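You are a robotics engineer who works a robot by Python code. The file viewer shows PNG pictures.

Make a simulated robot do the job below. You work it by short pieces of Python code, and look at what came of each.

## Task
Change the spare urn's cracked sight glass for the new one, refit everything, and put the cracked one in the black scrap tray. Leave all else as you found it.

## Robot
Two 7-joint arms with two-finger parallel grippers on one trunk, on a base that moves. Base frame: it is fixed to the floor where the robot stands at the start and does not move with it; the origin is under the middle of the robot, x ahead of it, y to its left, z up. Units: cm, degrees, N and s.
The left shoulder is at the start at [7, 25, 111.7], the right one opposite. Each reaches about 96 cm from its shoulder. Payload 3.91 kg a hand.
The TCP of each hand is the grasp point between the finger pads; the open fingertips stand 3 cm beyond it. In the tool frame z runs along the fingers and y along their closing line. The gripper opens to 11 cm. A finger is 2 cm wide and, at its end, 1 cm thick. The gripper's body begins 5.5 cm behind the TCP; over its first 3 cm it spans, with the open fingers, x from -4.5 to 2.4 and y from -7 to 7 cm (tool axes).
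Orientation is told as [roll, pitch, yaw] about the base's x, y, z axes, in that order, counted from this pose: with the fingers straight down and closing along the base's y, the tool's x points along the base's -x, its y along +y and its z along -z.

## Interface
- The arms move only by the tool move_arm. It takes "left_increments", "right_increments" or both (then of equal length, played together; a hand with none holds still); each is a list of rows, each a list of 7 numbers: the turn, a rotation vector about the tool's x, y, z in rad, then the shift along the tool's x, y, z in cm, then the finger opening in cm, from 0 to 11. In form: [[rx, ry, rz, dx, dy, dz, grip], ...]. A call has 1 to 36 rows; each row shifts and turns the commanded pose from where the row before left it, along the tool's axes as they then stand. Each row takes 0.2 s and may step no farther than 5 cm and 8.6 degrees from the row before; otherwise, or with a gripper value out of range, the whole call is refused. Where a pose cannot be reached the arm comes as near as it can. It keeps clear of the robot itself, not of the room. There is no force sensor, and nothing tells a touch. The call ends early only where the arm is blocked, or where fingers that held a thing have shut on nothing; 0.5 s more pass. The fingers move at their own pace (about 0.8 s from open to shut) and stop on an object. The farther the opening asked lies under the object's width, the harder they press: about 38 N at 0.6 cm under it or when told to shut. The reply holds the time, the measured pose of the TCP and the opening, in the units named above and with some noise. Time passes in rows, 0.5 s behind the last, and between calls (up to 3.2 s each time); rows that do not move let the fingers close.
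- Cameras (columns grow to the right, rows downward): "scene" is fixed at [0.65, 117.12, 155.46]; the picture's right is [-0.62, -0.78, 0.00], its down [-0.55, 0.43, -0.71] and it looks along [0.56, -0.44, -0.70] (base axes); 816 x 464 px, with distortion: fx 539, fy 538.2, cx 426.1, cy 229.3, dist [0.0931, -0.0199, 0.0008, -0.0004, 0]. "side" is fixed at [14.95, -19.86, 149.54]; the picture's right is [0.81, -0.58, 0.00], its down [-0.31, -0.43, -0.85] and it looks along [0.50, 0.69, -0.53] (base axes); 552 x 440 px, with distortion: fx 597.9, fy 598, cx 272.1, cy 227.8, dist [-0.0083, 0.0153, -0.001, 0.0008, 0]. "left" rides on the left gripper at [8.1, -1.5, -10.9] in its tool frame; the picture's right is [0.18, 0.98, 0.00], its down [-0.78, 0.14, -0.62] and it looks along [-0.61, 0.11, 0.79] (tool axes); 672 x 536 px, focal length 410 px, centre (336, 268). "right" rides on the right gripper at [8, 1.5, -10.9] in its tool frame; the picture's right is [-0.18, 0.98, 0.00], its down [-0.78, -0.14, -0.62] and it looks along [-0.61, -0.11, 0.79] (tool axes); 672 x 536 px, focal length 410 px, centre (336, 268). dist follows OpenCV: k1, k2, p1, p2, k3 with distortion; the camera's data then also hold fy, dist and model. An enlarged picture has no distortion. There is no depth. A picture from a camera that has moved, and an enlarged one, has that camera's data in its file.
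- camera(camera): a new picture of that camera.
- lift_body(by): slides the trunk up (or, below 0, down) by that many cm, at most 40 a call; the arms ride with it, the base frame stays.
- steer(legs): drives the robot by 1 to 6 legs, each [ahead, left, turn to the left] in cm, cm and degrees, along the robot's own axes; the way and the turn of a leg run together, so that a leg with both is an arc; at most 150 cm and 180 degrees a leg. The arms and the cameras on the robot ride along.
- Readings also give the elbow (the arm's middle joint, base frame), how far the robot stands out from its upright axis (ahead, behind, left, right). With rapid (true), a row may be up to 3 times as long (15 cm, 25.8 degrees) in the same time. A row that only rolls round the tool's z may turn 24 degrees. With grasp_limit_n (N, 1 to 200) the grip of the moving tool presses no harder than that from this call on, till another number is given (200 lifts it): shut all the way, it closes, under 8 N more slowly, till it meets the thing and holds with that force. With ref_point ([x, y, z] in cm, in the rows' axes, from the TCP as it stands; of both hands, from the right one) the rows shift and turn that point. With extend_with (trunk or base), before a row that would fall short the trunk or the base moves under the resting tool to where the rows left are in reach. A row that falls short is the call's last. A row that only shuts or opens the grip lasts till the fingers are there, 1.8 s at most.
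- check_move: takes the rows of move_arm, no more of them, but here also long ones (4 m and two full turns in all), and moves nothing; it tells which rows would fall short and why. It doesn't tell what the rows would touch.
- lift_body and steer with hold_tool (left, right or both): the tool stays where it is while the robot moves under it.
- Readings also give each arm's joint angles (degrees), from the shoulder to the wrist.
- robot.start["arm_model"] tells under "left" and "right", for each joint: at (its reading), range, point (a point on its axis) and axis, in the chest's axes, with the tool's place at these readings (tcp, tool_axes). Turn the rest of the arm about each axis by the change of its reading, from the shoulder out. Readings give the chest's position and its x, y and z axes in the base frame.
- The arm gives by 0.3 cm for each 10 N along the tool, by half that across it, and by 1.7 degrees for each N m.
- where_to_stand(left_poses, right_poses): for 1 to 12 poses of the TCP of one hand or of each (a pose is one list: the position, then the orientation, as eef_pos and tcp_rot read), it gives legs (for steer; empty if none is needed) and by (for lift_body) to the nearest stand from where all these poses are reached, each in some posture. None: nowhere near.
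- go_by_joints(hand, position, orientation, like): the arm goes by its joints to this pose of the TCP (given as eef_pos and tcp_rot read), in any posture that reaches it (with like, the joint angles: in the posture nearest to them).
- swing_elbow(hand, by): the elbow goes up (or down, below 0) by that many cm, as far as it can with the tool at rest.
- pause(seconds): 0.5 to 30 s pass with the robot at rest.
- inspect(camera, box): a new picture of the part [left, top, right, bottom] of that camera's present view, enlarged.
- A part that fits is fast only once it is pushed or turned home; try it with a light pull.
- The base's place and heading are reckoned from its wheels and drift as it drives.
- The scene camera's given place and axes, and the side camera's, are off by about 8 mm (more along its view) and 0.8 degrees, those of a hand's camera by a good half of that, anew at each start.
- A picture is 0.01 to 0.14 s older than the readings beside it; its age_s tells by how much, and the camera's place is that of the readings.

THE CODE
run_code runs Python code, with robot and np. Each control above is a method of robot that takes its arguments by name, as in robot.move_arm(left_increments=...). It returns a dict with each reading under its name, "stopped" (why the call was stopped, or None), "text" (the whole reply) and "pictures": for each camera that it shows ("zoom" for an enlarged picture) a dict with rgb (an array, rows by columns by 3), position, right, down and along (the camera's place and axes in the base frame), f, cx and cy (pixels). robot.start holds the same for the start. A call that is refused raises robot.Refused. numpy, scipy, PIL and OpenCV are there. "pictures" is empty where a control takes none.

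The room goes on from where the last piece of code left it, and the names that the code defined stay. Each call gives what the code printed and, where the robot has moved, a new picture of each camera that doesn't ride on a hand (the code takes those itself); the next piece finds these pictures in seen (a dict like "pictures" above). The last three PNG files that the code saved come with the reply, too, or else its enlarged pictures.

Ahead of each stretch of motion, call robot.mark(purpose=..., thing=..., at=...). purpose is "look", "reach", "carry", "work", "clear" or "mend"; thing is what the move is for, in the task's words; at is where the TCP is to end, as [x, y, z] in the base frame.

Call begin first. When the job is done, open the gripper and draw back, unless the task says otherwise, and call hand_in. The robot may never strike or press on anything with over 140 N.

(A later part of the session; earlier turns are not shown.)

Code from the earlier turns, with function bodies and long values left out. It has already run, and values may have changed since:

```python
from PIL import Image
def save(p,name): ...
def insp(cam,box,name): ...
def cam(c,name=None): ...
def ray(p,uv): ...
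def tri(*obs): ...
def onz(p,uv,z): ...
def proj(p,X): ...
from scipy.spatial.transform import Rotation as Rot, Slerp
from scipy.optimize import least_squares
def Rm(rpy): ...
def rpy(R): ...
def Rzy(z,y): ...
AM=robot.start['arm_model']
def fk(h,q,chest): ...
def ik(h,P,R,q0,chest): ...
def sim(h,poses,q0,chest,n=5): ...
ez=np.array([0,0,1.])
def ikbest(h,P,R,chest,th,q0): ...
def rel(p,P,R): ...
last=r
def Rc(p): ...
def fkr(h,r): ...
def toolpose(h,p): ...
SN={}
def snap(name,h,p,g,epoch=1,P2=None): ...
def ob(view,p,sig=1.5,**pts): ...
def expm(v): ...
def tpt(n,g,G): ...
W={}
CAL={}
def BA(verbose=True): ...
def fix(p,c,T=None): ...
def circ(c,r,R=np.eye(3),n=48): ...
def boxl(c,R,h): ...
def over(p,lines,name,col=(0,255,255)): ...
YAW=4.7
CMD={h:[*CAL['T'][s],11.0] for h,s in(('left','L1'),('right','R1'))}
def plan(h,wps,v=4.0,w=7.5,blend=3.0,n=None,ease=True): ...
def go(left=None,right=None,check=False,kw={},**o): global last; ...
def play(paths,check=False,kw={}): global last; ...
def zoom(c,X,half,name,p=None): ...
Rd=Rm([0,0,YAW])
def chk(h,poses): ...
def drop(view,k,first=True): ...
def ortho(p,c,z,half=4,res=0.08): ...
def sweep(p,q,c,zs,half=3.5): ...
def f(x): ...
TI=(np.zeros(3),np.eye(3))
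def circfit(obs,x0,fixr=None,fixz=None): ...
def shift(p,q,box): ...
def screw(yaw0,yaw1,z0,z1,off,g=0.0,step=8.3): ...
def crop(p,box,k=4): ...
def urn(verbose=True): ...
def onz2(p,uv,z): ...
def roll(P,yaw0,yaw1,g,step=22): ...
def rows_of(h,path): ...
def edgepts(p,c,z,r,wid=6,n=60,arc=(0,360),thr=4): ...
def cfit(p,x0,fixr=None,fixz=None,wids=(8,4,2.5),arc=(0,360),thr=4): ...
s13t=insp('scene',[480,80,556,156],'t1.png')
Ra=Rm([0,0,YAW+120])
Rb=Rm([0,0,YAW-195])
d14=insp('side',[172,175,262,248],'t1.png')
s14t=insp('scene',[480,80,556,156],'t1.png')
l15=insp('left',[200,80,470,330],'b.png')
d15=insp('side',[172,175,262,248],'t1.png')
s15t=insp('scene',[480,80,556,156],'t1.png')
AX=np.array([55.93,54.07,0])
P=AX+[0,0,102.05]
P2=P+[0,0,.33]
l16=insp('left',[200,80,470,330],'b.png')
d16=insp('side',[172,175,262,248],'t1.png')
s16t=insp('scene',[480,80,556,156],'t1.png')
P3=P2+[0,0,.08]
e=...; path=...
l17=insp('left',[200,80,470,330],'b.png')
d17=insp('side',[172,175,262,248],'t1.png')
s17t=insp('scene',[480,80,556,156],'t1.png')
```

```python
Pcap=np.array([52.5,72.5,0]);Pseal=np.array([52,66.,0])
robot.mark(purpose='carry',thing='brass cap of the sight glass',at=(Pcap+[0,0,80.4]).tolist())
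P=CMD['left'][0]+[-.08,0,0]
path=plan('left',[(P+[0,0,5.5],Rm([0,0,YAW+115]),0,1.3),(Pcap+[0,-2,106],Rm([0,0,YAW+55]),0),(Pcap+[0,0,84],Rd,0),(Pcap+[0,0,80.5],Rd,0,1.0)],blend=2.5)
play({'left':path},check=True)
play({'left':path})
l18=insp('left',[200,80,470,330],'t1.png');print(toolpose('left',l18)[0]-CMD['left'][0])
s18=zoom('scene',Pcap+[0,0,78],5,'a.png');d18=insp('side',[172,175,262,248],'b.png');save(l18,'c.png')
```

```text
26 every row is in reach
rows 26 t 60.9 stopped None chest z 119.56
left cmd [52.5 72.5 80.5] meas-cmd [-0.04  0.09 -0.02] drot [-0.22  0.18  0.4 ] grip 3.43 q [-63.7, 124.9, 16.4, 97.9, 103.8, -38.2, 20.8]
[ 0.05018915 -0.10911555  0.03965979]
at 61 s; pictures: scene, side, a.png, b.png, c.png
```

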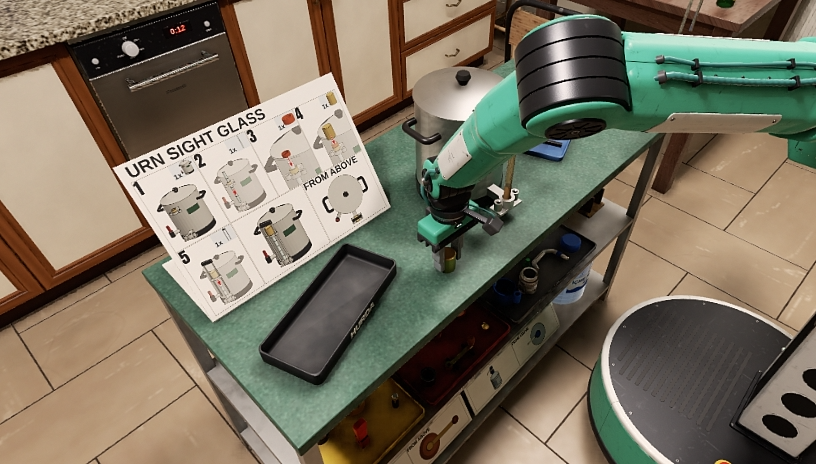

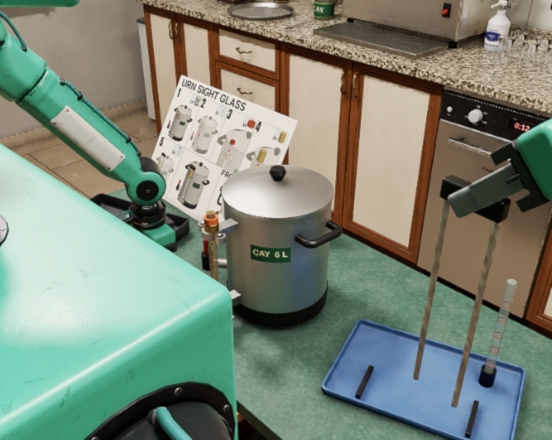

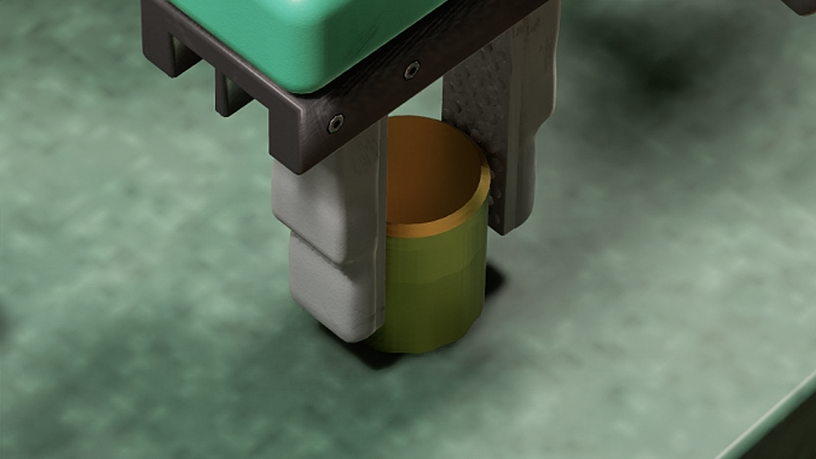

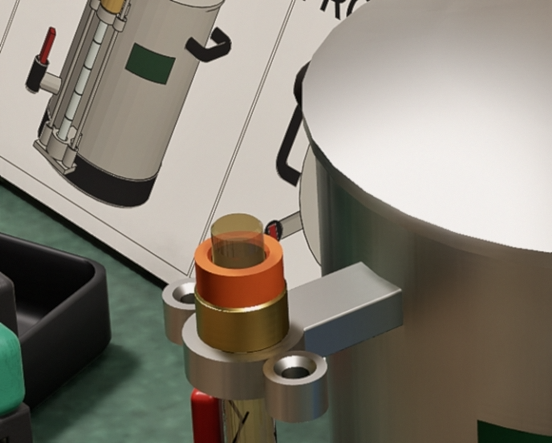

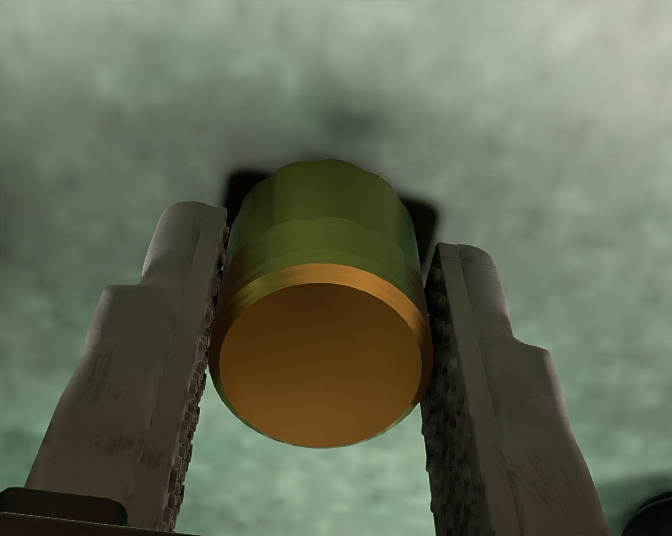

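```python
T18=(CMD['left'][0]+[0,0,0],toolpose('left',l18)[1])
qa=fix(l18,'left',T18);qb=fix(s18,'scene')
print(sweep(qa,qb,[48.9,72.3],np.arange(75,77,.02),1.6),sweep(qa,qb,[50.5,68.8],np.arange(75,77,.02),1.6),sweep(qa,qb,[49.8,75.3],np.arange(75,77,.02),1.3))
cc=T18[0]+T18[1]@np.array([-.148,-.015,.331]);print(cc)
over(qb,[circ(cc,1.545),circ(cc-[0,0,4.05],1.73)],'a.png')
du=urn();AX=np.array([56.02,53.75,0])+du;print(AX)
q=fix(d18,'side')
def zon(p,uv,xy):
    o,d=ray(p,uv);t=((np.array(xy[:2])-o[:2])@d[:2])/(d[:2]@d[:2]);return (o+t*d).round(2)
print('ring r',onz(q,(295,369),97.18),'glass top',zon(q,(237,225),AX),'seal top',zon(q,(239,254),AX))
over(q,[circ(AX+[0,0,100.25],.68),circ(AX+[0,0,99.35],1.17),circ(AX+[0,0,98.45],1.25),circ(AX+[0,0,97.2],1.25)],'b.png')
Image.open('b.png').crop((150,180,350,420)).resize((800,960),Image.BICUBIC).save('b.png')
```

```text
(np.float64(75.6), np.float64(0.35)) (np.float64(75.3), np.float64(-0.02)) (np.float64(75.82), np.float64(0.12))
[52.64776055 72.49684318 80.16856848]
urn shift [-0.267  0.426  0.   ] 0.94
[55.75341762 54.1764921   0.        ]
ring r [55.81 51.68 97.18] glass top [ 55.71  54.2  100.45] seal top [55.72 54.2  99.55]
at 61 s; pictures: a.png, t1.png, b.png
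```

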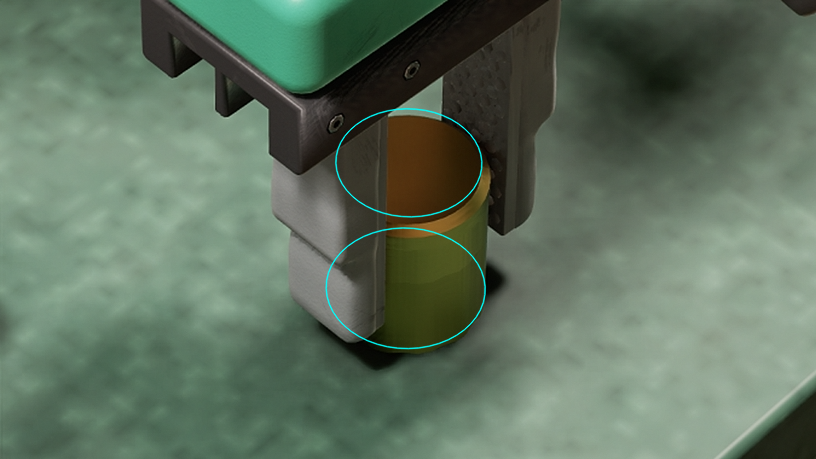

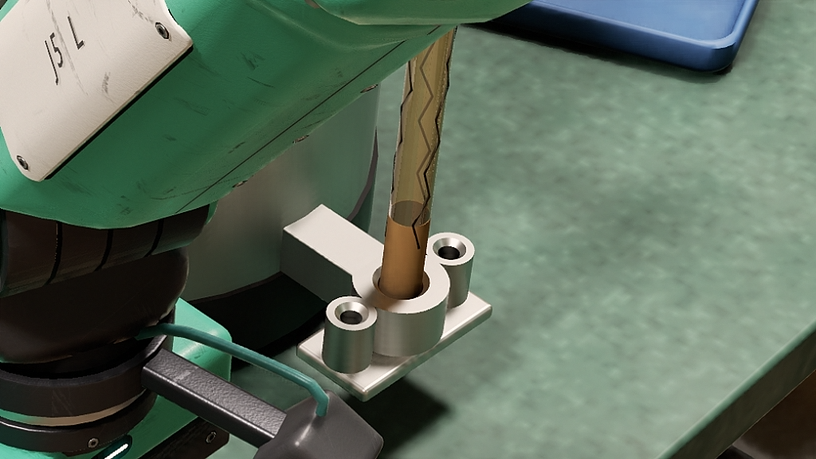

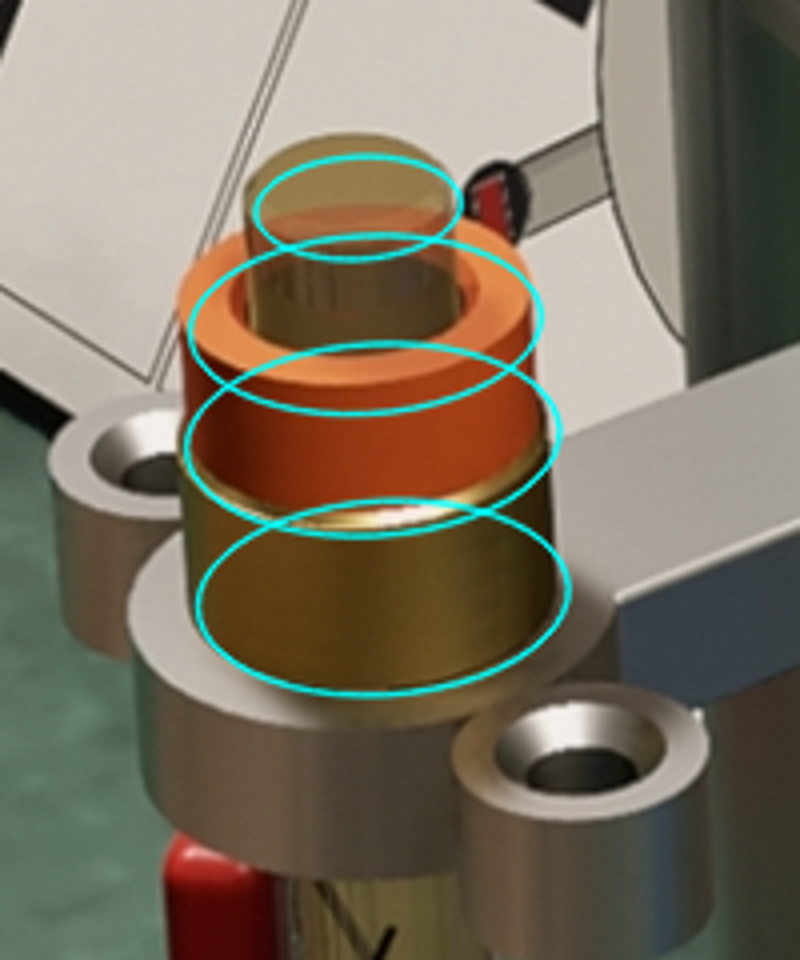

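```python
go(left=[(Pcap+[0,0,80.22],Rd,0)],v=.4,blend=.2)
s19=zoom('scene',Pcap+[0,0,78],5,'a.png');print(shift(s18,s19,(385,110,495,245)),shift(s18,s19,(300,50,440,140)), proj(qb,cc-[0,0,.28])-proj(qb,cc))
l19=insp('left',[200,80,470,330],'b.png');print(toolpose('left',l19)[0]-CMD['left'][0])
```

```text
rows 1 t 61.5 stopped None chest z 119.57
left cmd [52.5  72.5  80.22] meas-cmd [0.04 0.04 0.1 ] drot [0.08 0.21 0.4 ] grip 3.43 q [-64.0, 125.2, 16.7, 97.5, 103.9, -38.3, 20.8]
(array([-3.77, -1.79], dtype=float32), 0.98) (array([-3.34, -2.98], dtype=float32), 0.97) [-0.2286486   8.88952653]
[ 0.0920077  -0.06075901  0.20241253]
at 61 s; pictures: scene, side, a.png, b.png
```

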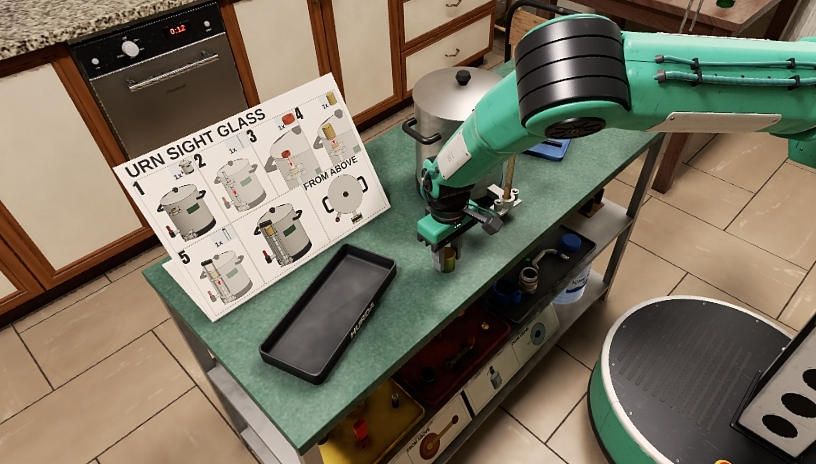

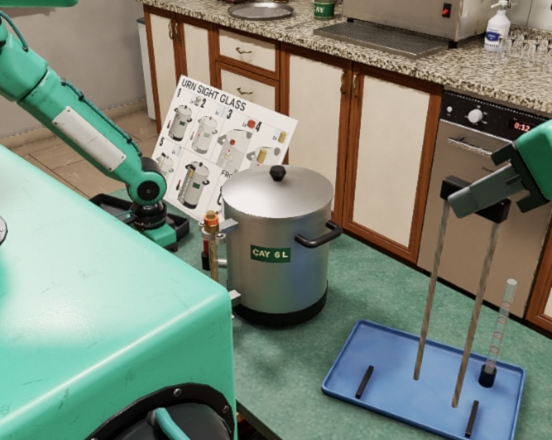

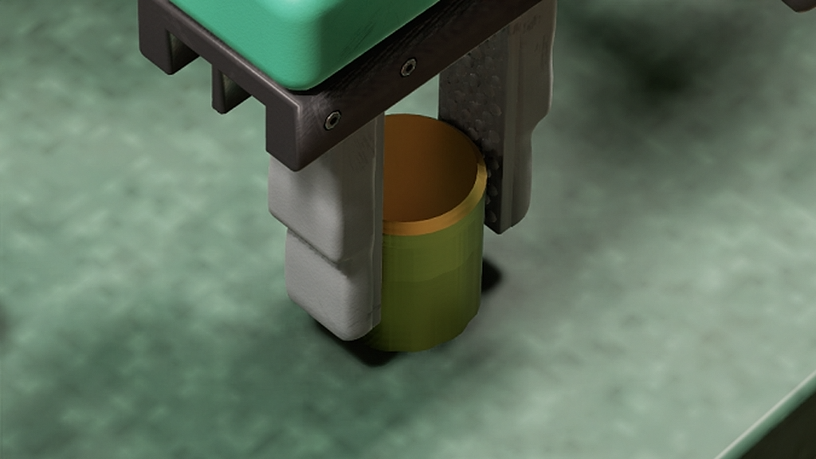

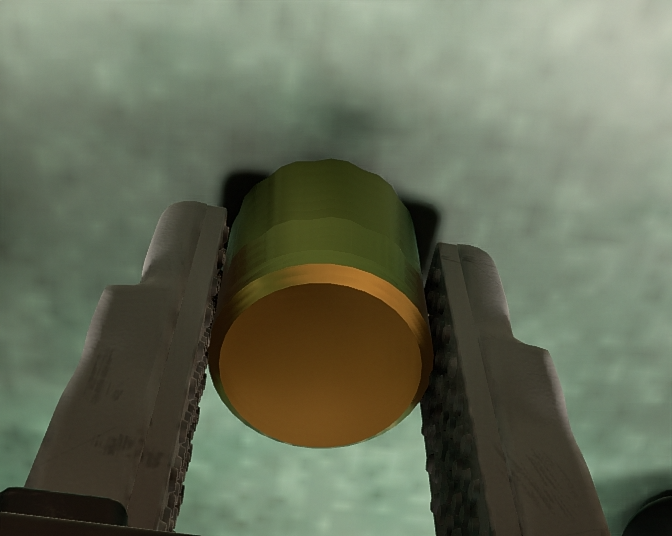

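```python
AX=np.array([55.71,54.18,0])
robot.mark(purpose='reach',thing='red seal of the sight glass',at=(AX+[0,0,101.75]).tolist())
play_=[(Pcap+[0,0,80.35],Rd,4.8)]
keep=list(CMD['left']);CMD['left']=list(play_[0])
play_+=plan('left',[(Pcap+[0,0,85],Rd,4.8,2.5),([52.5,67,105],Rd,4.5),(AX+[0,1,108],Rd,4),(AX+[0,0,104.3],Rd,4,1.8)],blend=2.5);CMD['left']=keep
play({'left':play_})
l20=insp('left',[230,110,440,280],'a.png');print(toolpose('left',l20)[0]-CMD['left'][0])
d20=insp('side',[172,175,262,248],'b.png');s20t=insp('scene',[480,80,556,156],'c.png')
```

```text
rows 16 t 65.1 stopped None chest z 119.74
left cmd [ 55.71  54.18 104.3 ] meas-cmd [0.16 0.06 0.13] drot [ 0.39  0.13 -0.2 ] grip 3.95 q [-40.1, 134.1, 31.1, 116.4, 113.5, -61.7, 41.2]
[ 0.12193487 -0.04886322  0.07123307]
at 65 s; pictures: scene, side, a.png, b.png, c.png
```

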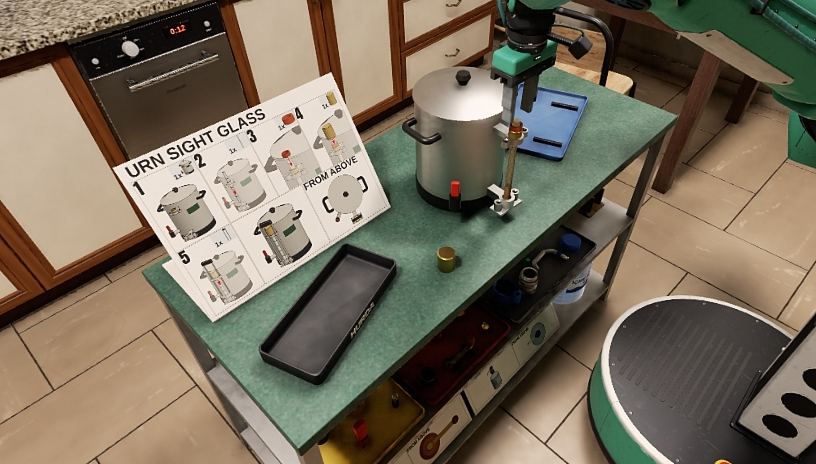

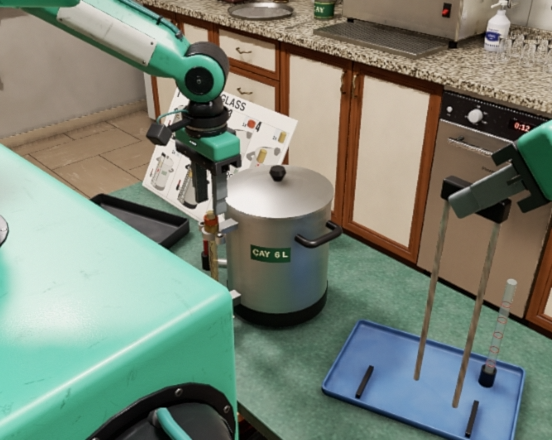

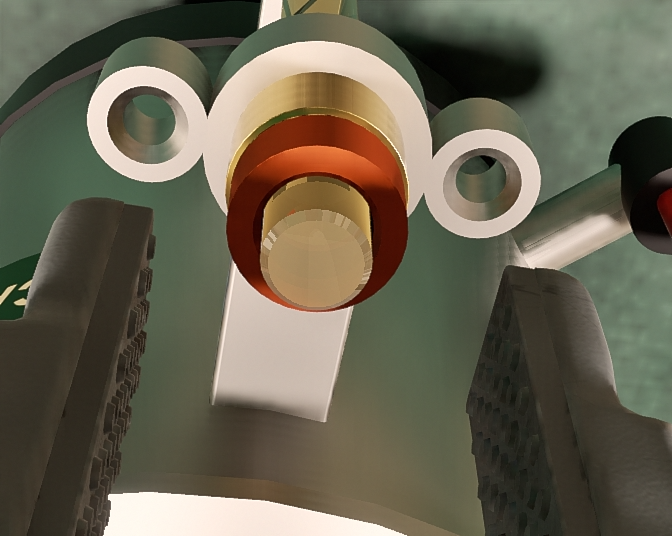

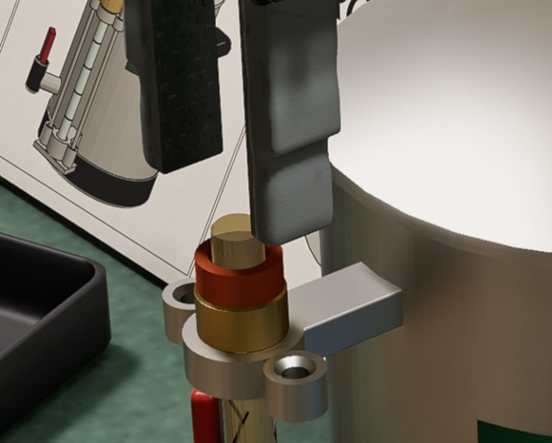

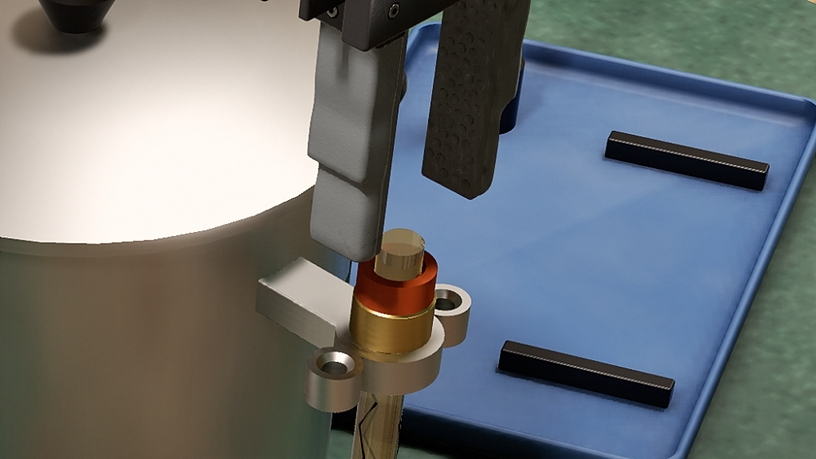

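```python
snap('L20','left',l20,3.98,1,last['left_eef_pos'])
q=fix(l20,'left',(SN['L20']['P'],SN['L20']['R']))
pts={}
for n,uv,z,r in(('rul2',(486,183),97.2,.8),('rur2',(147,124),97.2,.8),('seal2',(317,228),99.55,1.17),('gtop2',(316,258),100.45,.7)):
    X=onz2(q,uv,z);c=cfit(q,[X[0],X[1],z,r],fixz=z,wids=(5,3,2));print(n,c);pts[n]=proj(q,c[0][:3])
ob('L20',l20,1.5,**pts);ob('L20',l20,2,T_L20_pm=(154,207),T_L20_pp=(504,264),T_L20_mp=(466,410))
ob('side',d20,1,rur2=(295.5,369),gtop2=(237.5,227),seal2=(239.5,254),T_L20_pp=(164,175),T_L20_mp=(223,155))
ob('scene',s20t,1,rul2=(335,363),gtop2=(401,244),T_L20_pm=(474,201),T_L20_mm=(420,173))
BA()
P20,R20=CAL['T']['L20'];print(P20-CMD['left'][0],W['seal2']-P20)
```

```text
rul2 (array([55.573, 56.575, 97.2  ,  0.855]), 54, np.float64(0.34))
rur2 (array([55.891, 51.677, 97.2  ,  0.857]), 54, np.float64(0.26))
seal2 (array([55.761, 54.143, 99.55 ,  1.184]), 58, np.float64(0.22))
gtop2 (array([ 55.708,  54.123, 100.45 ,   0.702]), 50, np.float64(0.28))
rms 0.58 [('L20', 'T_L20_mp', [0.9, -3.5]), ('side', 'T_L20_mp', [1.0, -2.2]), ('scene', 'T_L20_pm', [-2.5, -0.6])]
scene [ 0.08 -0.06 -0.99] [-0.86 -0.73  0.14] [0.16 0.16 0.25] [0.09 0.09 0.12]
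side [0.37 0.23 0.82] [ 0.01 -0.29 -0.09] [0.21 0.19 0.16] [0.12 0.13 0.09]
left [0.26 0.05 0.62] [-0.25 -0.13  0.21] [0.02 0.04 0.05] [0.11 0.07 0.07]
right [-0.1   0.31 -0.87] [ 0.06 -0.44 -0.39] [0.02 0.04 0.06] [0.11 0.09 0.08]
od [ 0.05  -0.122  0.001] G [ 0.99  0.07  3.    2.35  4.61  2.53 -6.39]
L0 [ 0.03 -0.01 -0.  ] [0.02 0.02 0.01]
R0 [-0.03  0.   -0.03] [-0.    0.02  0.01]
L1 [ 0.06 -0.03  0.02] [-0.06  0.02 -0.01]
R1 [-0.01  0.04  0.17] [-0.01 -0.02  0.01]
L2 [-0.02  0.04 -0.06] [ 0.04  0.   -0.  ]
R2 [-0.01 -0.02  0.01] [-0.01  0.    0.  ]
L5 [ 0.   -0.04 -0.02] [ 0.03 -0.05 -0.  ]
L20 [-0.02  0.02 -0.03] [ 0.  0. -0.]
cap [ 55.99  53.73 101.35] [0.05 0.04 0.07]
gtop2 [ 55.71  54.16 100.37] [0.05 0.04 0.07]
hc [ 56.05  53.77 104.08] [0.06 0.06 0.09]
hl [ 55.84  56.61 104.08] [0.08 0.09 0.09]
hold [84.1  17.07 79.28] [0.13 0.1  0.15]
hr [ 56.29  50.89 104.08] [0.08 0.09 0.09]
ntop [84.17 17.04 96.69] [0.14 0.09 0.15]
pFL [54.22 56.85 79.83] [0.07 0.05 0.1 ]
pFR [54.77 50.39 79.83] [0.07 0.05 0.09]
rAf [78.94 14.93 77.28] [0.12 0.1  0.15]
rAn [72.87 11.66 77.34] [0.11 0.1  0.15]
rBf [70.87 29.85 77.26] [0.1  0.08 0.13]
rBn [64.79 26.6  77.36] [0.09 0.08 0.12]
rll [55.77 56.21 82.06] [0.07 0.05 0.09]
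rlr [56.21 51.3  82.02] [0.07 0.05 0.09]
rul [55.79 56.22 97.23] [0.06 0.04 0.08]
rul2 [55.55 56.6  97.17] [0.05 0.05 0.07]
rur [56.2  51.29 97.19] [0.05 0.04 0.07]
rur2 [55.86 51.71 97.16] [0.05 0.05 0.07]
seal2 [55.71 54.16 99.58] [0.05 0.05 0.07]
sock [55.96 53.71 82.03] [0.07 0.05 0.09]
[0.1183544  0.02423185 0.06650109] [-0.11653177 -0.0458623  -4.79030823]
at 65 s; pictures: none, as the robot has not moved
```

```python
drop('L20','T_L20_mp')
AX=np.array([55.71,54.16,0]);Ps=AX+[0,0,101.72]
play({'left':plan('left',[(Ps,Rd,3.4)],v=1.0,blend=1.5)+[(Ps,Rd,0)]},kw=dict(grasp_limit_n=15))
l21=insp('left',[230,110,440,280],'a.png');print(toolpose('left',l21)[0]-CMD['left'][0])
d21=insp('side',[172,175,262,248],'b.png');s21t=insp('scene',[480,80,556,156],'c.png')
print(cfit(fix(l21,'left',TI),[0,0,2.15,1.18],fixr=1.18,wids=(10,5,3)))
```

```text
rows 6 t 67.6 stopped None chest z 119.74
left cmd [ 55.71  54.16 101.72] meas-cmd [-0.04 -0.02 -0.07] drot [ 0.09  0.11 -0.1 ] grip 2.21 q [-42.9, 134.5, 30.1, 116.9, 111.1, -58.4, 42.6]
[ 0.00628639 -0.05674175  0.05088044]
(array([ 0.038, -0.007,  2.096,  1.18 ]), 49, np.float64(0.4))
at 68 s; pictures: scene, side, a.png, b.png, c.png
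```

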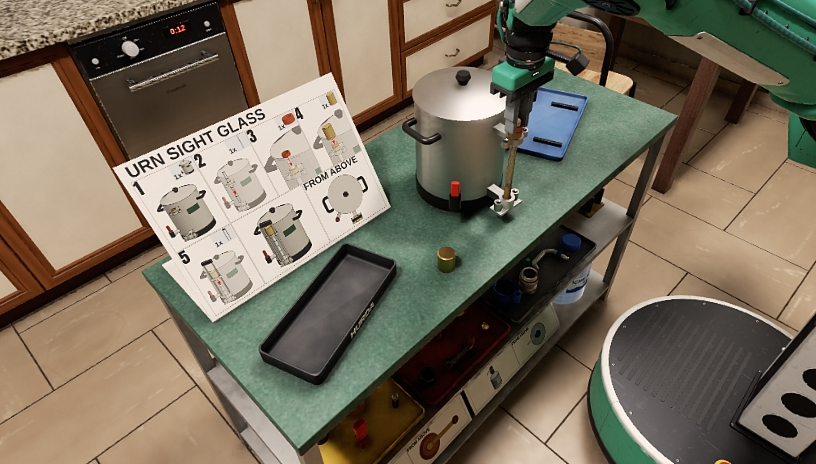

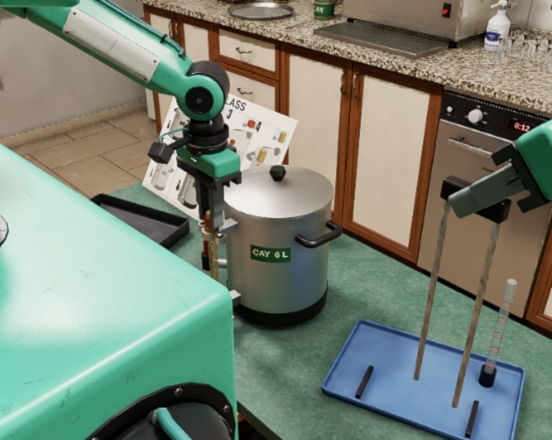

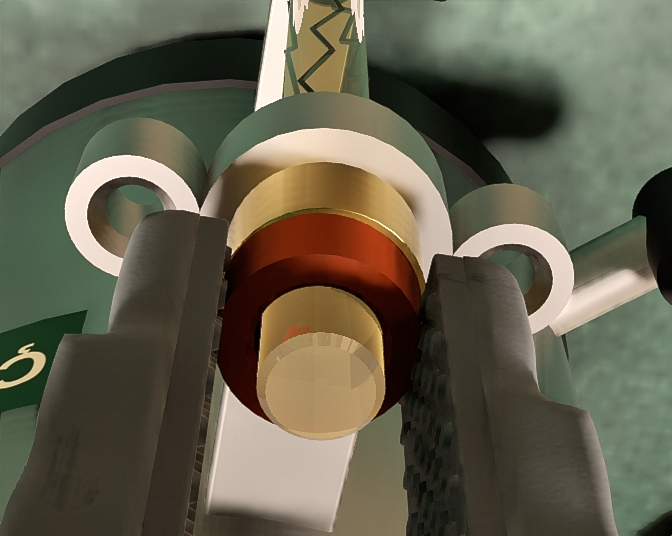

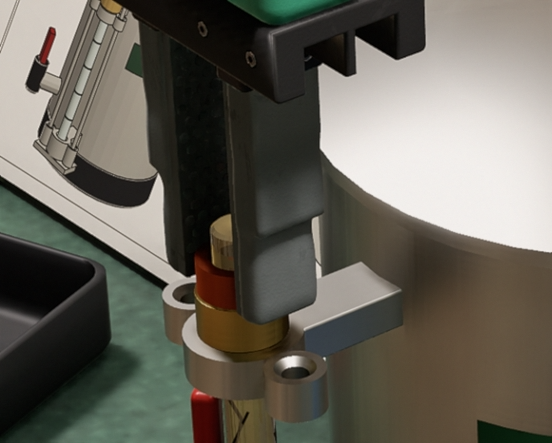

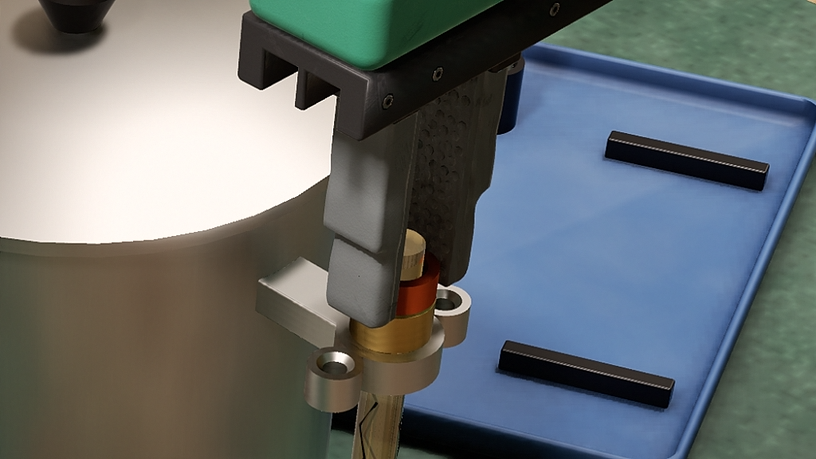

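```python
robot.mark(purpose='carry',thing='red seal of the sight glass',at=(Pseal+[0,0,79.2]).tolist())
go(left=[(Ps+[0,0,3],Rd,0)],v=.8,blend=1.5)
l22=insp('left',[230,110,440,280],'a.png');print(toolpose('left',l22)[0]-CMD['left'][0])
d22=insp('side',[172,175,262,248],'b.png');s22t=insp('scene',[480,80,556,156],'c.png')
print(cfit(fix(l22,'left',TI),[0,0,2.15,1.18],fixr=1.18,wids=(10,5,3)))
```

```text
rows 6 t 69.0 stopped None chest z 119.74
left cmd [ 55.71  54.16 104.72] meas-cmd [ 0.06  0.   -0.07] drot [ 0.09  0.11 -0.2 ] grip 2.22 q [-39.7, 133.9, 31.1, 116.4, 114.0, -62.0, 40.9]
[ 0.21937905 -0.00331301 -0.01732445]
(array([ 0.041, -0.008,  2.092,  1.18 ]), 52, np.float64(0.34))
at 69 s; pictures: scene, side, a.png, b.png, c.png
```

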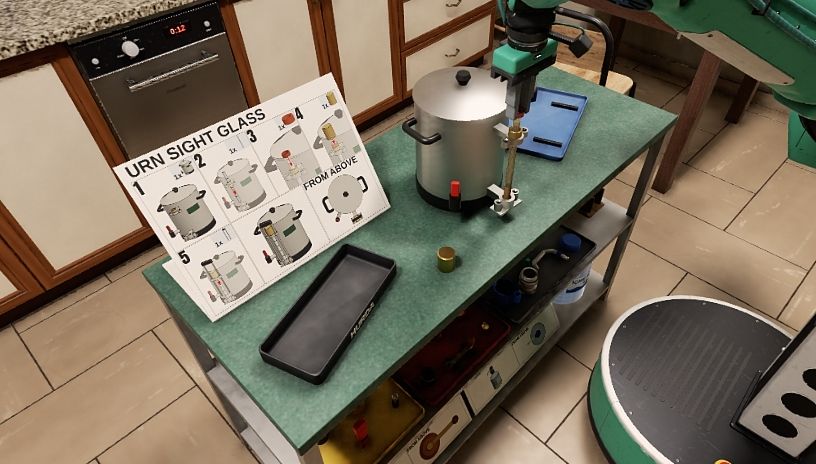

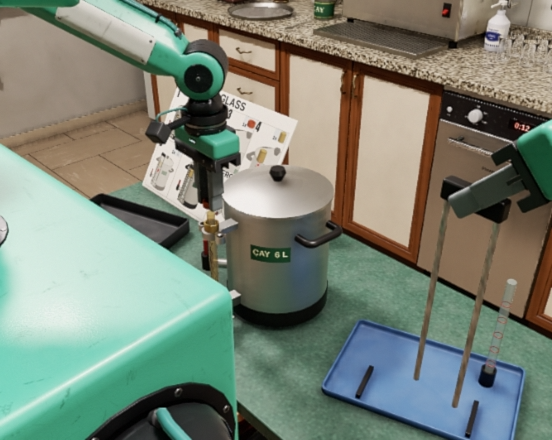

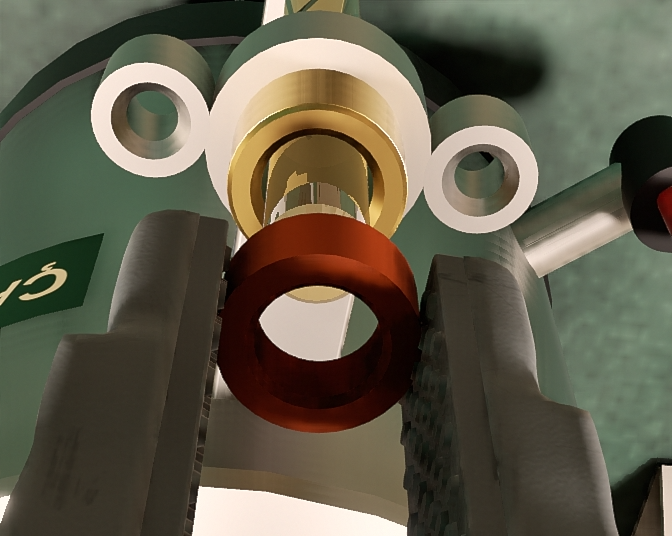

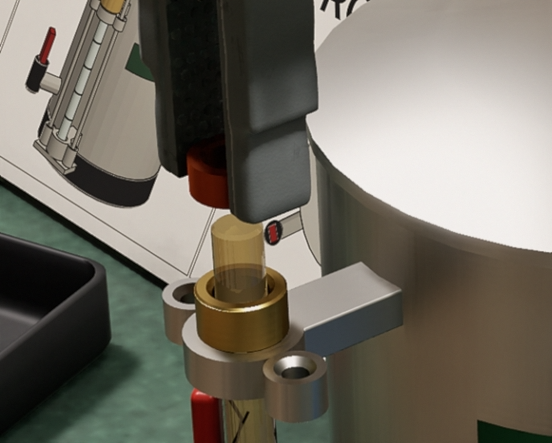

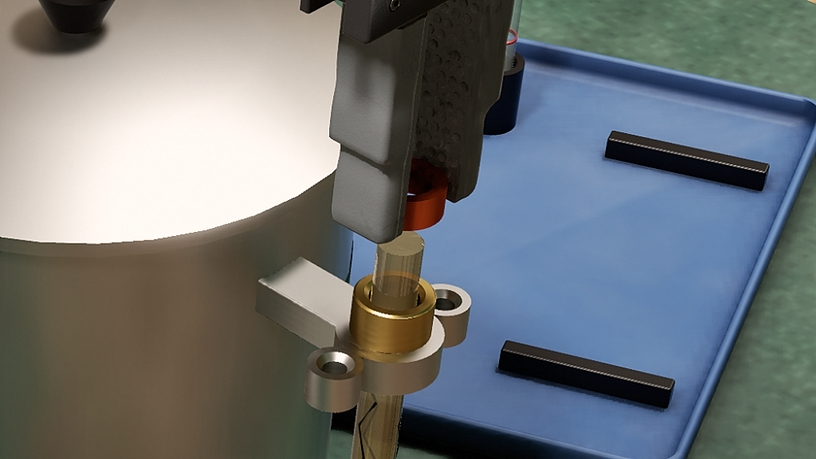

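```python
path=plan('left',[(Pseal+[0,0,104.5],Rd,0,3.5),(Pseal+[0,0,82],Rd,0),(Pseal+[0,0,79.17],Rd,0,.9)],blend=2.5)
play({'left':path})
l23=insp('left',[230,110,440,280],'a.png');print(toolpose('left',l23)[0]-CMD['left'][0])
s23=zoom('scene',Pseal+[0,0,77],5,'b.png')
print(cfit(fix(l23,'left',TI),[0,0,2.15,1.18],fixr=1.18,wids=(10,5,3)))
TC=np.array([56.5,95.4,0]);TD=np.array([-11.55,23.2,0]);TD/=np.linalg.norm(TD);HT=np.degrees(np.arctan2(-TD[1],-TD[0]));print(HT)
def oldplan(head,tilt,ext=0.15):
    R=Rm([0,-tilt,head]);hd=np.array([np.cos(np.radians(head)),np.sin(np.radians(head)),0])
    low=AX+hd*ext+[0,0,98.8];P=low-R@np.array([1,0,3.])
    top_t=R.T@(AX+[0,0,100.4]-P);dir_t=R.T@(-ez)
    R2=Rm([0,90-tilt,HT]);P2=TC-TD*10.0+[0,0,77.2]-R2@top_t
    return P,R,P2,R2,top_t,dir_t
for head in(-63,-40,-15):
  for tilt in(60,75):
    P,R,P2,R2,tt,dt=oldplan(head,tilt);print(head,tilt,P.round(1),P2.round(1),(R2@dt).round(2),'lowest',(P2+R2@[-1,0,3]).round(2))
    chk('left',[(Pseal+[0,0,86],Rd),(P-5*R[:,2],R),(P,R),(P+[0,0,21],R),(P2+[0,0,15],R2),(P2,R2),(P2+[0,0,30],R2),([70,50,115],Rd),([84.2,17,105],Rd)])
```

```text
rows 15 t 72.3 stopped None chest z 119.76
left cmd [52.   66.   79.17] meas-cmd [ 0.12 -0.05 -0.09] drot [ 0.19  0.12 -0.2 ] grip 2.22 q [-66.2, 130.8, 17.0, 104.4, 95.8, -34.3, 35.9]
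[ 0.19657673 -0.10668839 -0.00631941]
(array([ 0.051, -0.012,  2.068,  1.18 ]), 42, np.float64(0.25))
-63.53381978520279
-63 60 [ 54.8  55.9 101.2] [61.3 85.8 79.1] [-0.45  0.9  -0.  ] lowest [61.02 86.33 76.05]
left hand would fall short: row 6, 7, 9 (row 6: joint 1, 2 at its end (1 is at the shoulder); short by 9.0 cm and 0.0 degrees; another posture of the arm reaches the last pose; with extend_with the robot looks for a place from which the rows are in reach)
-63 75 [ 54.6  56.4 100.5] [61.  86.3 79.7] [-0.45  0.9  -0.  ] lowest [61.1  86.15 76.53]
every row is in reach
-40 60 [ 54.2  55.4 101.2] [61.3 85.8 79.1] [-0.45  0.9  -0.  ] lowest [61.02 86.33 76.05]
every row is in reach
-40 75 [ 53.8  55.8 100.5] [61.  86.3 79.7] [-0.45  0.9   0.  ] lowest [61.1  86.15 76.53]
left hand would fall short: row 6, 7, 8, 9 (row 6: joint 1, 2 at its end (1 is at the shoulder); short by 6.6 cm and 0.0 degrees; another posture of the arm reaches the last pose; with extend_with the robot looks for a place from which the rows are in reach)
-15 60 [ 53.8  54.7 101.2] [61.3 85.8 79.1] [-0.45  0.9  -0.  ] lowest [61.02 86.33 76.05]
every row is in reach
-15 75 [ 53.3  54.8 100.5] [61.  86.3 79.7] [-0.45  0.9  -0.  ] lowest [61.1  86.15 76.53]
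left hand would fall short: row 6, 7, 8, 9 (row 6: joint 1, 2 at its end (1 is at the shoulder); short by 6.6 cm and 0.0 degrees; another posture of the arm reaches the last pose; with extend_with the robot looks for a place from which the rows are in reach)
at 72 s; pictures: scene, side, a.png, b.png
```

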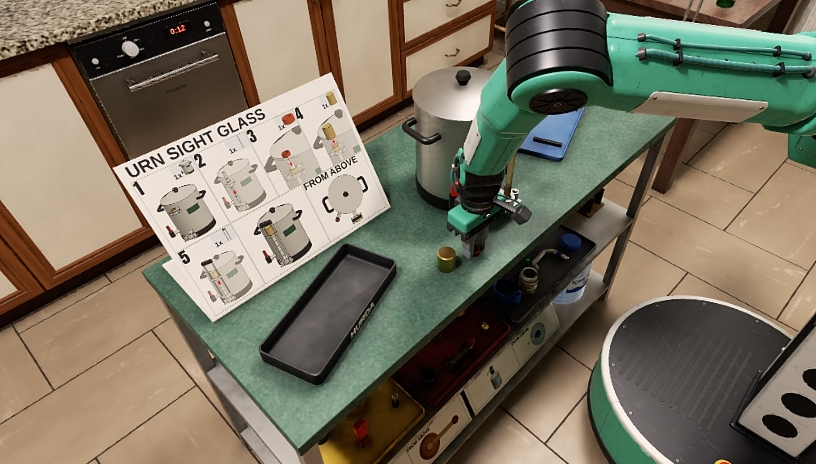

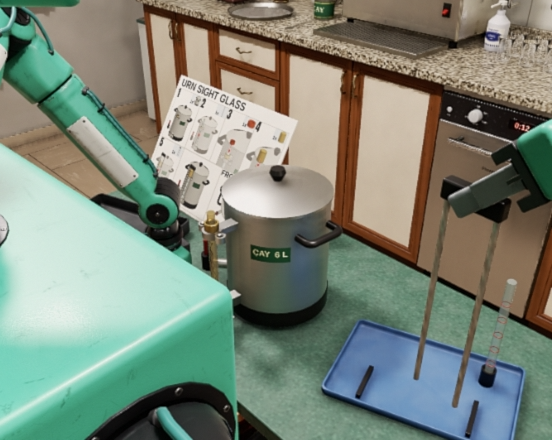

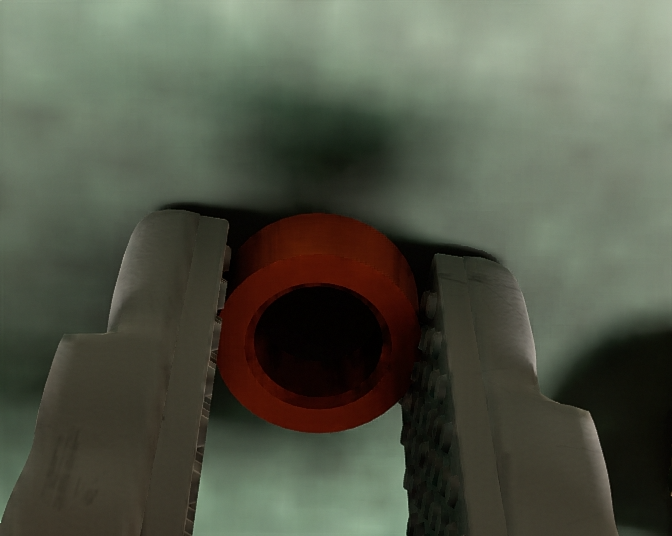

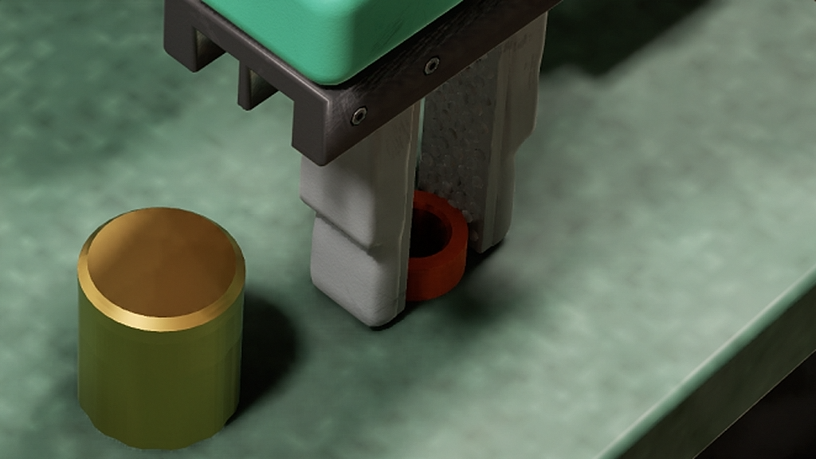

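```python
def pre(h,first,wps,**o):
    keep=list(CMD[h]);CMD[h]=list(first[-1]);p=list(first)+plan(h,wps,**o);CMD[h]=keep;return p
Po,Ro,Pt,Rt,top_t,dir_t=oldplan(-63,75,0.35)
robot.mark(purpose='reach',thing='cracked sight glass',at=Po.round(1).tolist())
path=pre('left',[(Pseal+[0,0,79.2],Rd,3.6)],[(Pseal+[0,0,86],Rd,3.6,2.8),(Po-4*Ro[:,2]+[0,0,.3],Ro,3.4)],blend=2.5)
play({'left':path},check=True);play({'left':path})
l24=insp('left',[230,70,440,280],'a.png');print(toolpose('left',l24)[0]-CMD['left'][0],last['left_elbow'])
d24=insp('side',[172,175,262,248],'b.png')
chk('left',[(Po,Ro),(Po+[0,0,21],Ro),(Pt+[0,0,15],Rt),(Pt,Rt),(Pt+[0,0,30],Rt),([70,50,115],Rd),([84.2,17,105],Rd)])
```

```text
19 every row is in reach
rows 19 t 77.5 stopped None chest z 119.43
left cmd [ 52.92  59.64 101.88] meas-cmd [-0.12  0.37 -0.83] drot [2.72 4.46 3.64] grip 3.36 q [-47.8, 91.4, 28.5, 110.5, 164.3, -45.4, -94.3]
[ 0.08990521  0.35735536 -0.66318874] [9.09, 80.98, 119.4]
left hand would fall short: row 1, 4, 5, 7 (row 1: joint 1, 5 at its end (1 is at the shoulder); short by 3.1 cm and 0.0 degrees; no clear posture reaches the last pose from here; it does with the base 10.0 cm ahead and 0.0 to the left; it does with the tool turned by [4.0, -30.0, -2.0] degrees about the base axes; with extend_with the robot looks for a place from which the rows are in reach)
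at 78 s; pictures: scene, side, a.png, b.png
```

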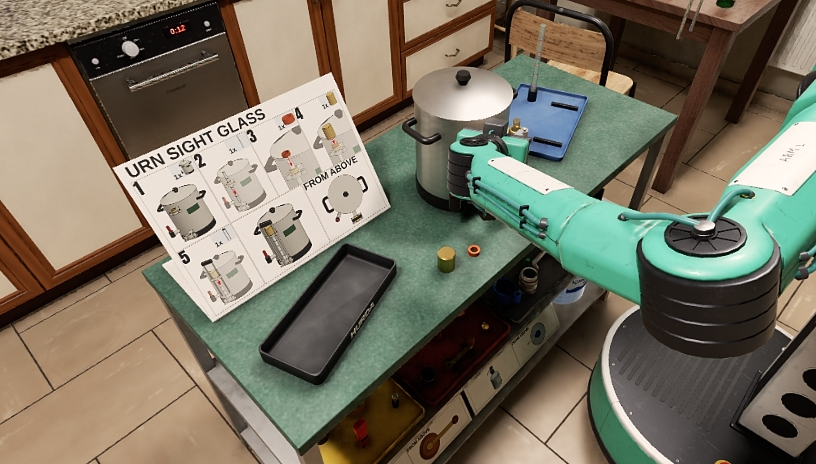

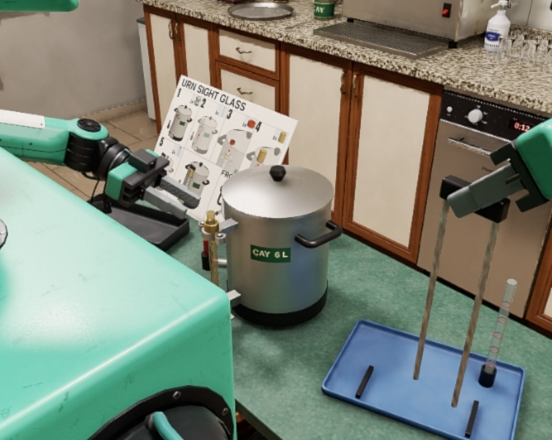

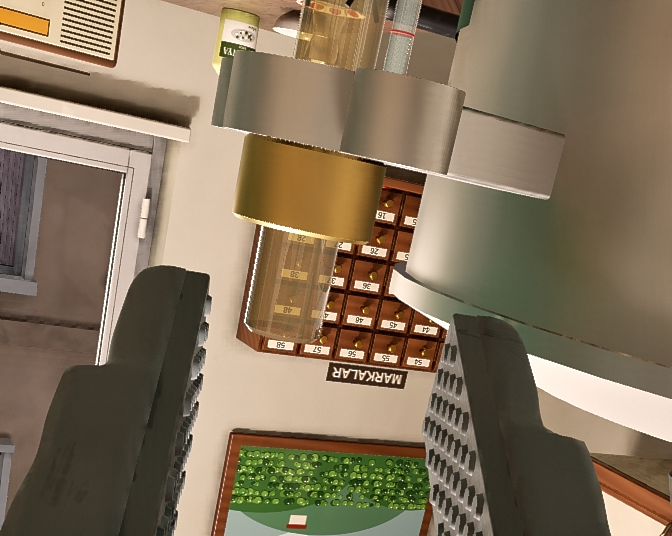

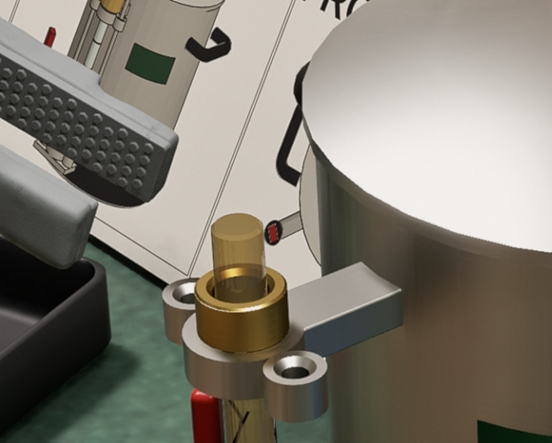

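```python
print(last['text'])
CH=np.array([11.4,15.15,119.65]);TH=10.4;RZ=Rot.from_euler('z',TH,degrees=True).as_matrix()
def fkw(h,q):
    p,r,pts=fk(h,q,np.zeros(3));return RZ@p+CH+[.35,.25,-.2],RZ@r,RZ@pts[3]+CH
def manifold(h,P,R,q0,idx,vals):
    q=np.array(q0,float);rg=np.array(AM[h]['range'])
    for v in vals:
        def f(x):
            p,r,_=fkw(h,x);return np.r_[p-P,30*Rot.from_matrix(r@R.T).as_rotvec(),x[idx]-v]
        q[2]-=(v-q[0])*(idx==0)*(abs(q[1]-90)<20);q[idx]=v
        s=least_squares(f,q);q=s.x;print(q.round(0),round(np.linalg.norm(s.fun),2),'margin',np.minimum(q-rg[:,0],rg[:,1]-q).min().round(0),'elbow',fkw(h,q)[2].round(0))
qn=last['left_joint angles']
for P in(CMD['left'][0],Po,Po+[0,0,20]):
    print(P.round(1));manifold('left',P,Ro,qn,0,range(-60,150,20))
```

```text
time: 77.5
left_eef_pos: [52.8, 60.01, 101.05]
left_tcp_rot: [-7.7, -70.3, -52.0]
left_gripper_width: 3.36
left_joint angles: [-47.8, 91.4, 28.5, 110.5, 164.3, -45.4, -94.3]
left_elbow: [9.09, 80.98, 119.4]
left hand out of reach, approached as far as the arm can: row 18 (row 18: joint 1, 5 at its end (1 is at the shoulder); short by 0.7 cm and 5.0 degrees)
right_eef_pos: [55.0, 5.3, 125.99]
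right_tcp_rot: [0.0, 44.9, -85.4]
right_gripper_width: 1.31
right_joint angles: [80.6, 59.1, -40.6, 125.8, -58.5, 81.5, -10.0]
right_elbow: [50.16, -37.26, 117.67]
left joints allow a turn about the tool's z of: [70.0, -260.0]
trunk travel left (down, up): [-63.2, 30.8]
robot x, y, heading: [11.44, 14.98, 10.2]
stands out: [52.9, 29.0, 71.8, 67.1]
chest position: [11.41, 15.35, 119.43]
chest axes: [[0.9835, 0.1811, -0.0027], [-0.1811, 0.9835, -0.0006], [0.0026, 0.0011, 1.0]]
[ 52.9  59.6 101.9]
[ -60.   93.   39.  108.  172.  -49. -104.] 0.0 margin -8.0 elbow [ 10.  81. 120.]
[ -40.   96.   16.  108.  178.  -49. -109.] 0.0 margin -14.0 elbow [ 11.  81. 122.]
[ -20.   91.    0.  110.  170.  -49. -102.] 1.2 margin -6.0 elbow [  8.  80. 120.]
[  0.  83. -14. 108. 159. -52. -93.] 0.0 margin 5.0 elbow [  8.  80. 115.]
[ 20.  87. -38. 108. 165. -50. -98.] 0.0 margin -1.0 elbow [  9.  80. 117.]
[  40.   88.  -59.  108.  167.  -50. -100.] 0.0 margin -3.0 elbow [  9.  81. 118.]
[  60.   88.  -79.  108.  168.  -50. -101.] 0.0 margin -4.0 elbow [  9.  81. 118.]
[  80.   88. -100.  108.  169.  -50. -102.] 0.0 margin -5.0 elbow [  9.  81. 119.]
[ 100.   88. -120.  108.  170.  -49. -103.] 0.0 margin -6.0 elbow [ 10.  81. 119.]
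[ 120.   87. -141.  108.  172.  -49. -104.] 0.0 margin -8.0 elbow [ 10.  81. 120.]
[ 140.   84. -164.  108.  178.  -49. -110.] 0.0 margin -17.0 elbow [ 11.  81. 122.]
[ 54.7  56.2 100.5]
[ -60.  100.   34.  110.  182.  -43. -113.] 0.0 margin -18.0 elbow [ 14.  81. 122.]
[ -40.  118.    0.  111.  213.  -49. -140.] 0.64 margin -49.0 elbow [ 21.  78. 133.]
[-20.  88.   0. 115. 166. -42. -99.] 3.59 margin -2.0 elbow [  8.  80. 118.]
[  0.  60.  -0. 110. 128. -60. -69.] 0.22 margin 34.0 elbow [  9.  75. 100.]
[  20.    7.   35.  110.   86. -118.  -52.] 0.0 margin -3.0 elbow [27. 50. 83.]
[  40.  -12.   58.  110.   59. -146.  -64.] 0.0 margin -31.0 elbow [41. 39. 90.]
[  60.  -19.   80.  110.    7. -159. -105.] 0.0 margin -44.0 elbow [ 48.  36. 101.]
[  80.  -19.  102.  110.  -48. -151. -152.] 0.0 margin -36.0 elbow [ 53.  37. 113.]
[ 100.  -11.  123.  110.  -76. -131. -169.] 0.0 margin -16.0 elbow [ 53.  42. 126.]
[ 120.    9.  146.  110.  -97. -101. -171.] 0.0 margin 1.0 elbow [ 46.  54. 138.]
[ 140.   62.  180.  111. -147.  -49. -140.] 0.64 margin -33.0 elbow [ 21.  78. 133.]
[ 54.7  56.2 120.5]
[-60.  93.  68. 113. 159. -51. -68.] 0.0 margin 5.0 elbow [ 10.  81. 121.]
[-40.  94.  47. 113. 162. -51. -70.] 0.0 margin 2.0 elbow [ 10.  81. 122.]
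[-20.  97.  24. 113. 166. -50. -75.] 0.0 margin -2.0 elbow [ 10.  80. 124.]
[ -0. 103.   0. 115. 177. -48. -84.] 1.19 margin -13.0 elbow [  8.  79. 129.]
[ 20.  73.  -0. 114. 138. -61. -49.] 0.77 margin 26.0 elbow [ 12.  79. 110.]
[ 40.  84. -28. 113. 151. -54. -61.] 0.0 margin 13.0 elbow [ 11.  81. 117.]
[ 60.  86. -50. 113. 154. -53. -64.] 0.0 margin 10.0 elbow [ 11.  81. 119.]
[ 80.  87. -71. 113. 156. -52. -66.] 0.0 margin 8.0 elbow [ 10.  81. 120.]
[100.  87. -91. 113. 158. -52. -67.] 0.0 margin 6.0 elbow [ 10.  81. 120.]
[ 120.   87. -112.  113.  159.  -51.  -68.] 0.0 margin 5.0 elbow [ 10.  81. 121.]
[ 140.   86. -133.  113.  162.  -51.  -70.] 0.0 margin 2.0 elbow [ 10.  81. 122.]
at 78 s; pictures: none, as the robot has not moved
```

```python
robot.mark(purpose='reach',thing='cracked sight glass',at=Po.round(1).tolist())
last=robot.swing_elbow(hand='left',by=-12);print(last['text'])
def sync(h):
    p=cam(h);P,R=toolpose(h,p);CMD[h][0]=(P+np.array(last[h+'_eef_pos']))/2;CMD[h][1]=R;print('sync',CMD[h][0].round(2),rpy(R).round(1))
sync('left')
chk('left',[(Po,Ro),(Po+[0,0,21],Ro),(Pt+[0,0,15],Rt),(Pt,Rt),(Pt+[0,0,30],Rt),([70,50,115],Rd),([84.2,17,105],Rd)])
```

```text
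time: 78.0
left_eef_pos: [52.8, 60.01, 101.06]
left_tcp_rot: [-7.7, -70.3, -52.0]
left_gripper_width: 3.36
left_joint angles: [-47.8, 91.4, 28.5, 110.5, 164.3, -45.3, -94.3]
left_elbow: [9.09, 80.98, 119.4]
left hand out of reach, approached as far as the arm can: row 1
right_eef_pos: [55.0, 5.3, 125.98]
right_tcp_rot: [-0.1, 44.9, -85.4]
right_gripper_width: 1.31
right_joint angles: [80.6, 59.1, -40.6, 125.8, -58.5, 81.5, -10.0]
right_elbow: [50.16, -37.26, 117.67]
trunk travel left (down, up): [-63.0, 31.0]
robot x, y, heading: [11.44, 14.98, 10.2]
stands out: [52.9, 29.0, 71.8, 67.1]
chest position: [11.41, 15.35, 119.43]
chest axes: [[0.9835, 0.1811, -0.0027], [-0.1811, 0.9835, -0.0006], [0.0026, 0.001, 1.0]]
sync [ 52.9   60.01 101.14] [ -7.7 -70.1 -51.9]
left hand would fall short: row 1, 2, 4, 5, 7 (row 1: joint 5 at its end (1 is at the shoulder); short by 4.2 cm and 7.0 degrees; another posture of the arm reaches the last pose; with extend_with the robot looks for a place from which the rows are in reach)
at 78 s; pictures: scene, side
```

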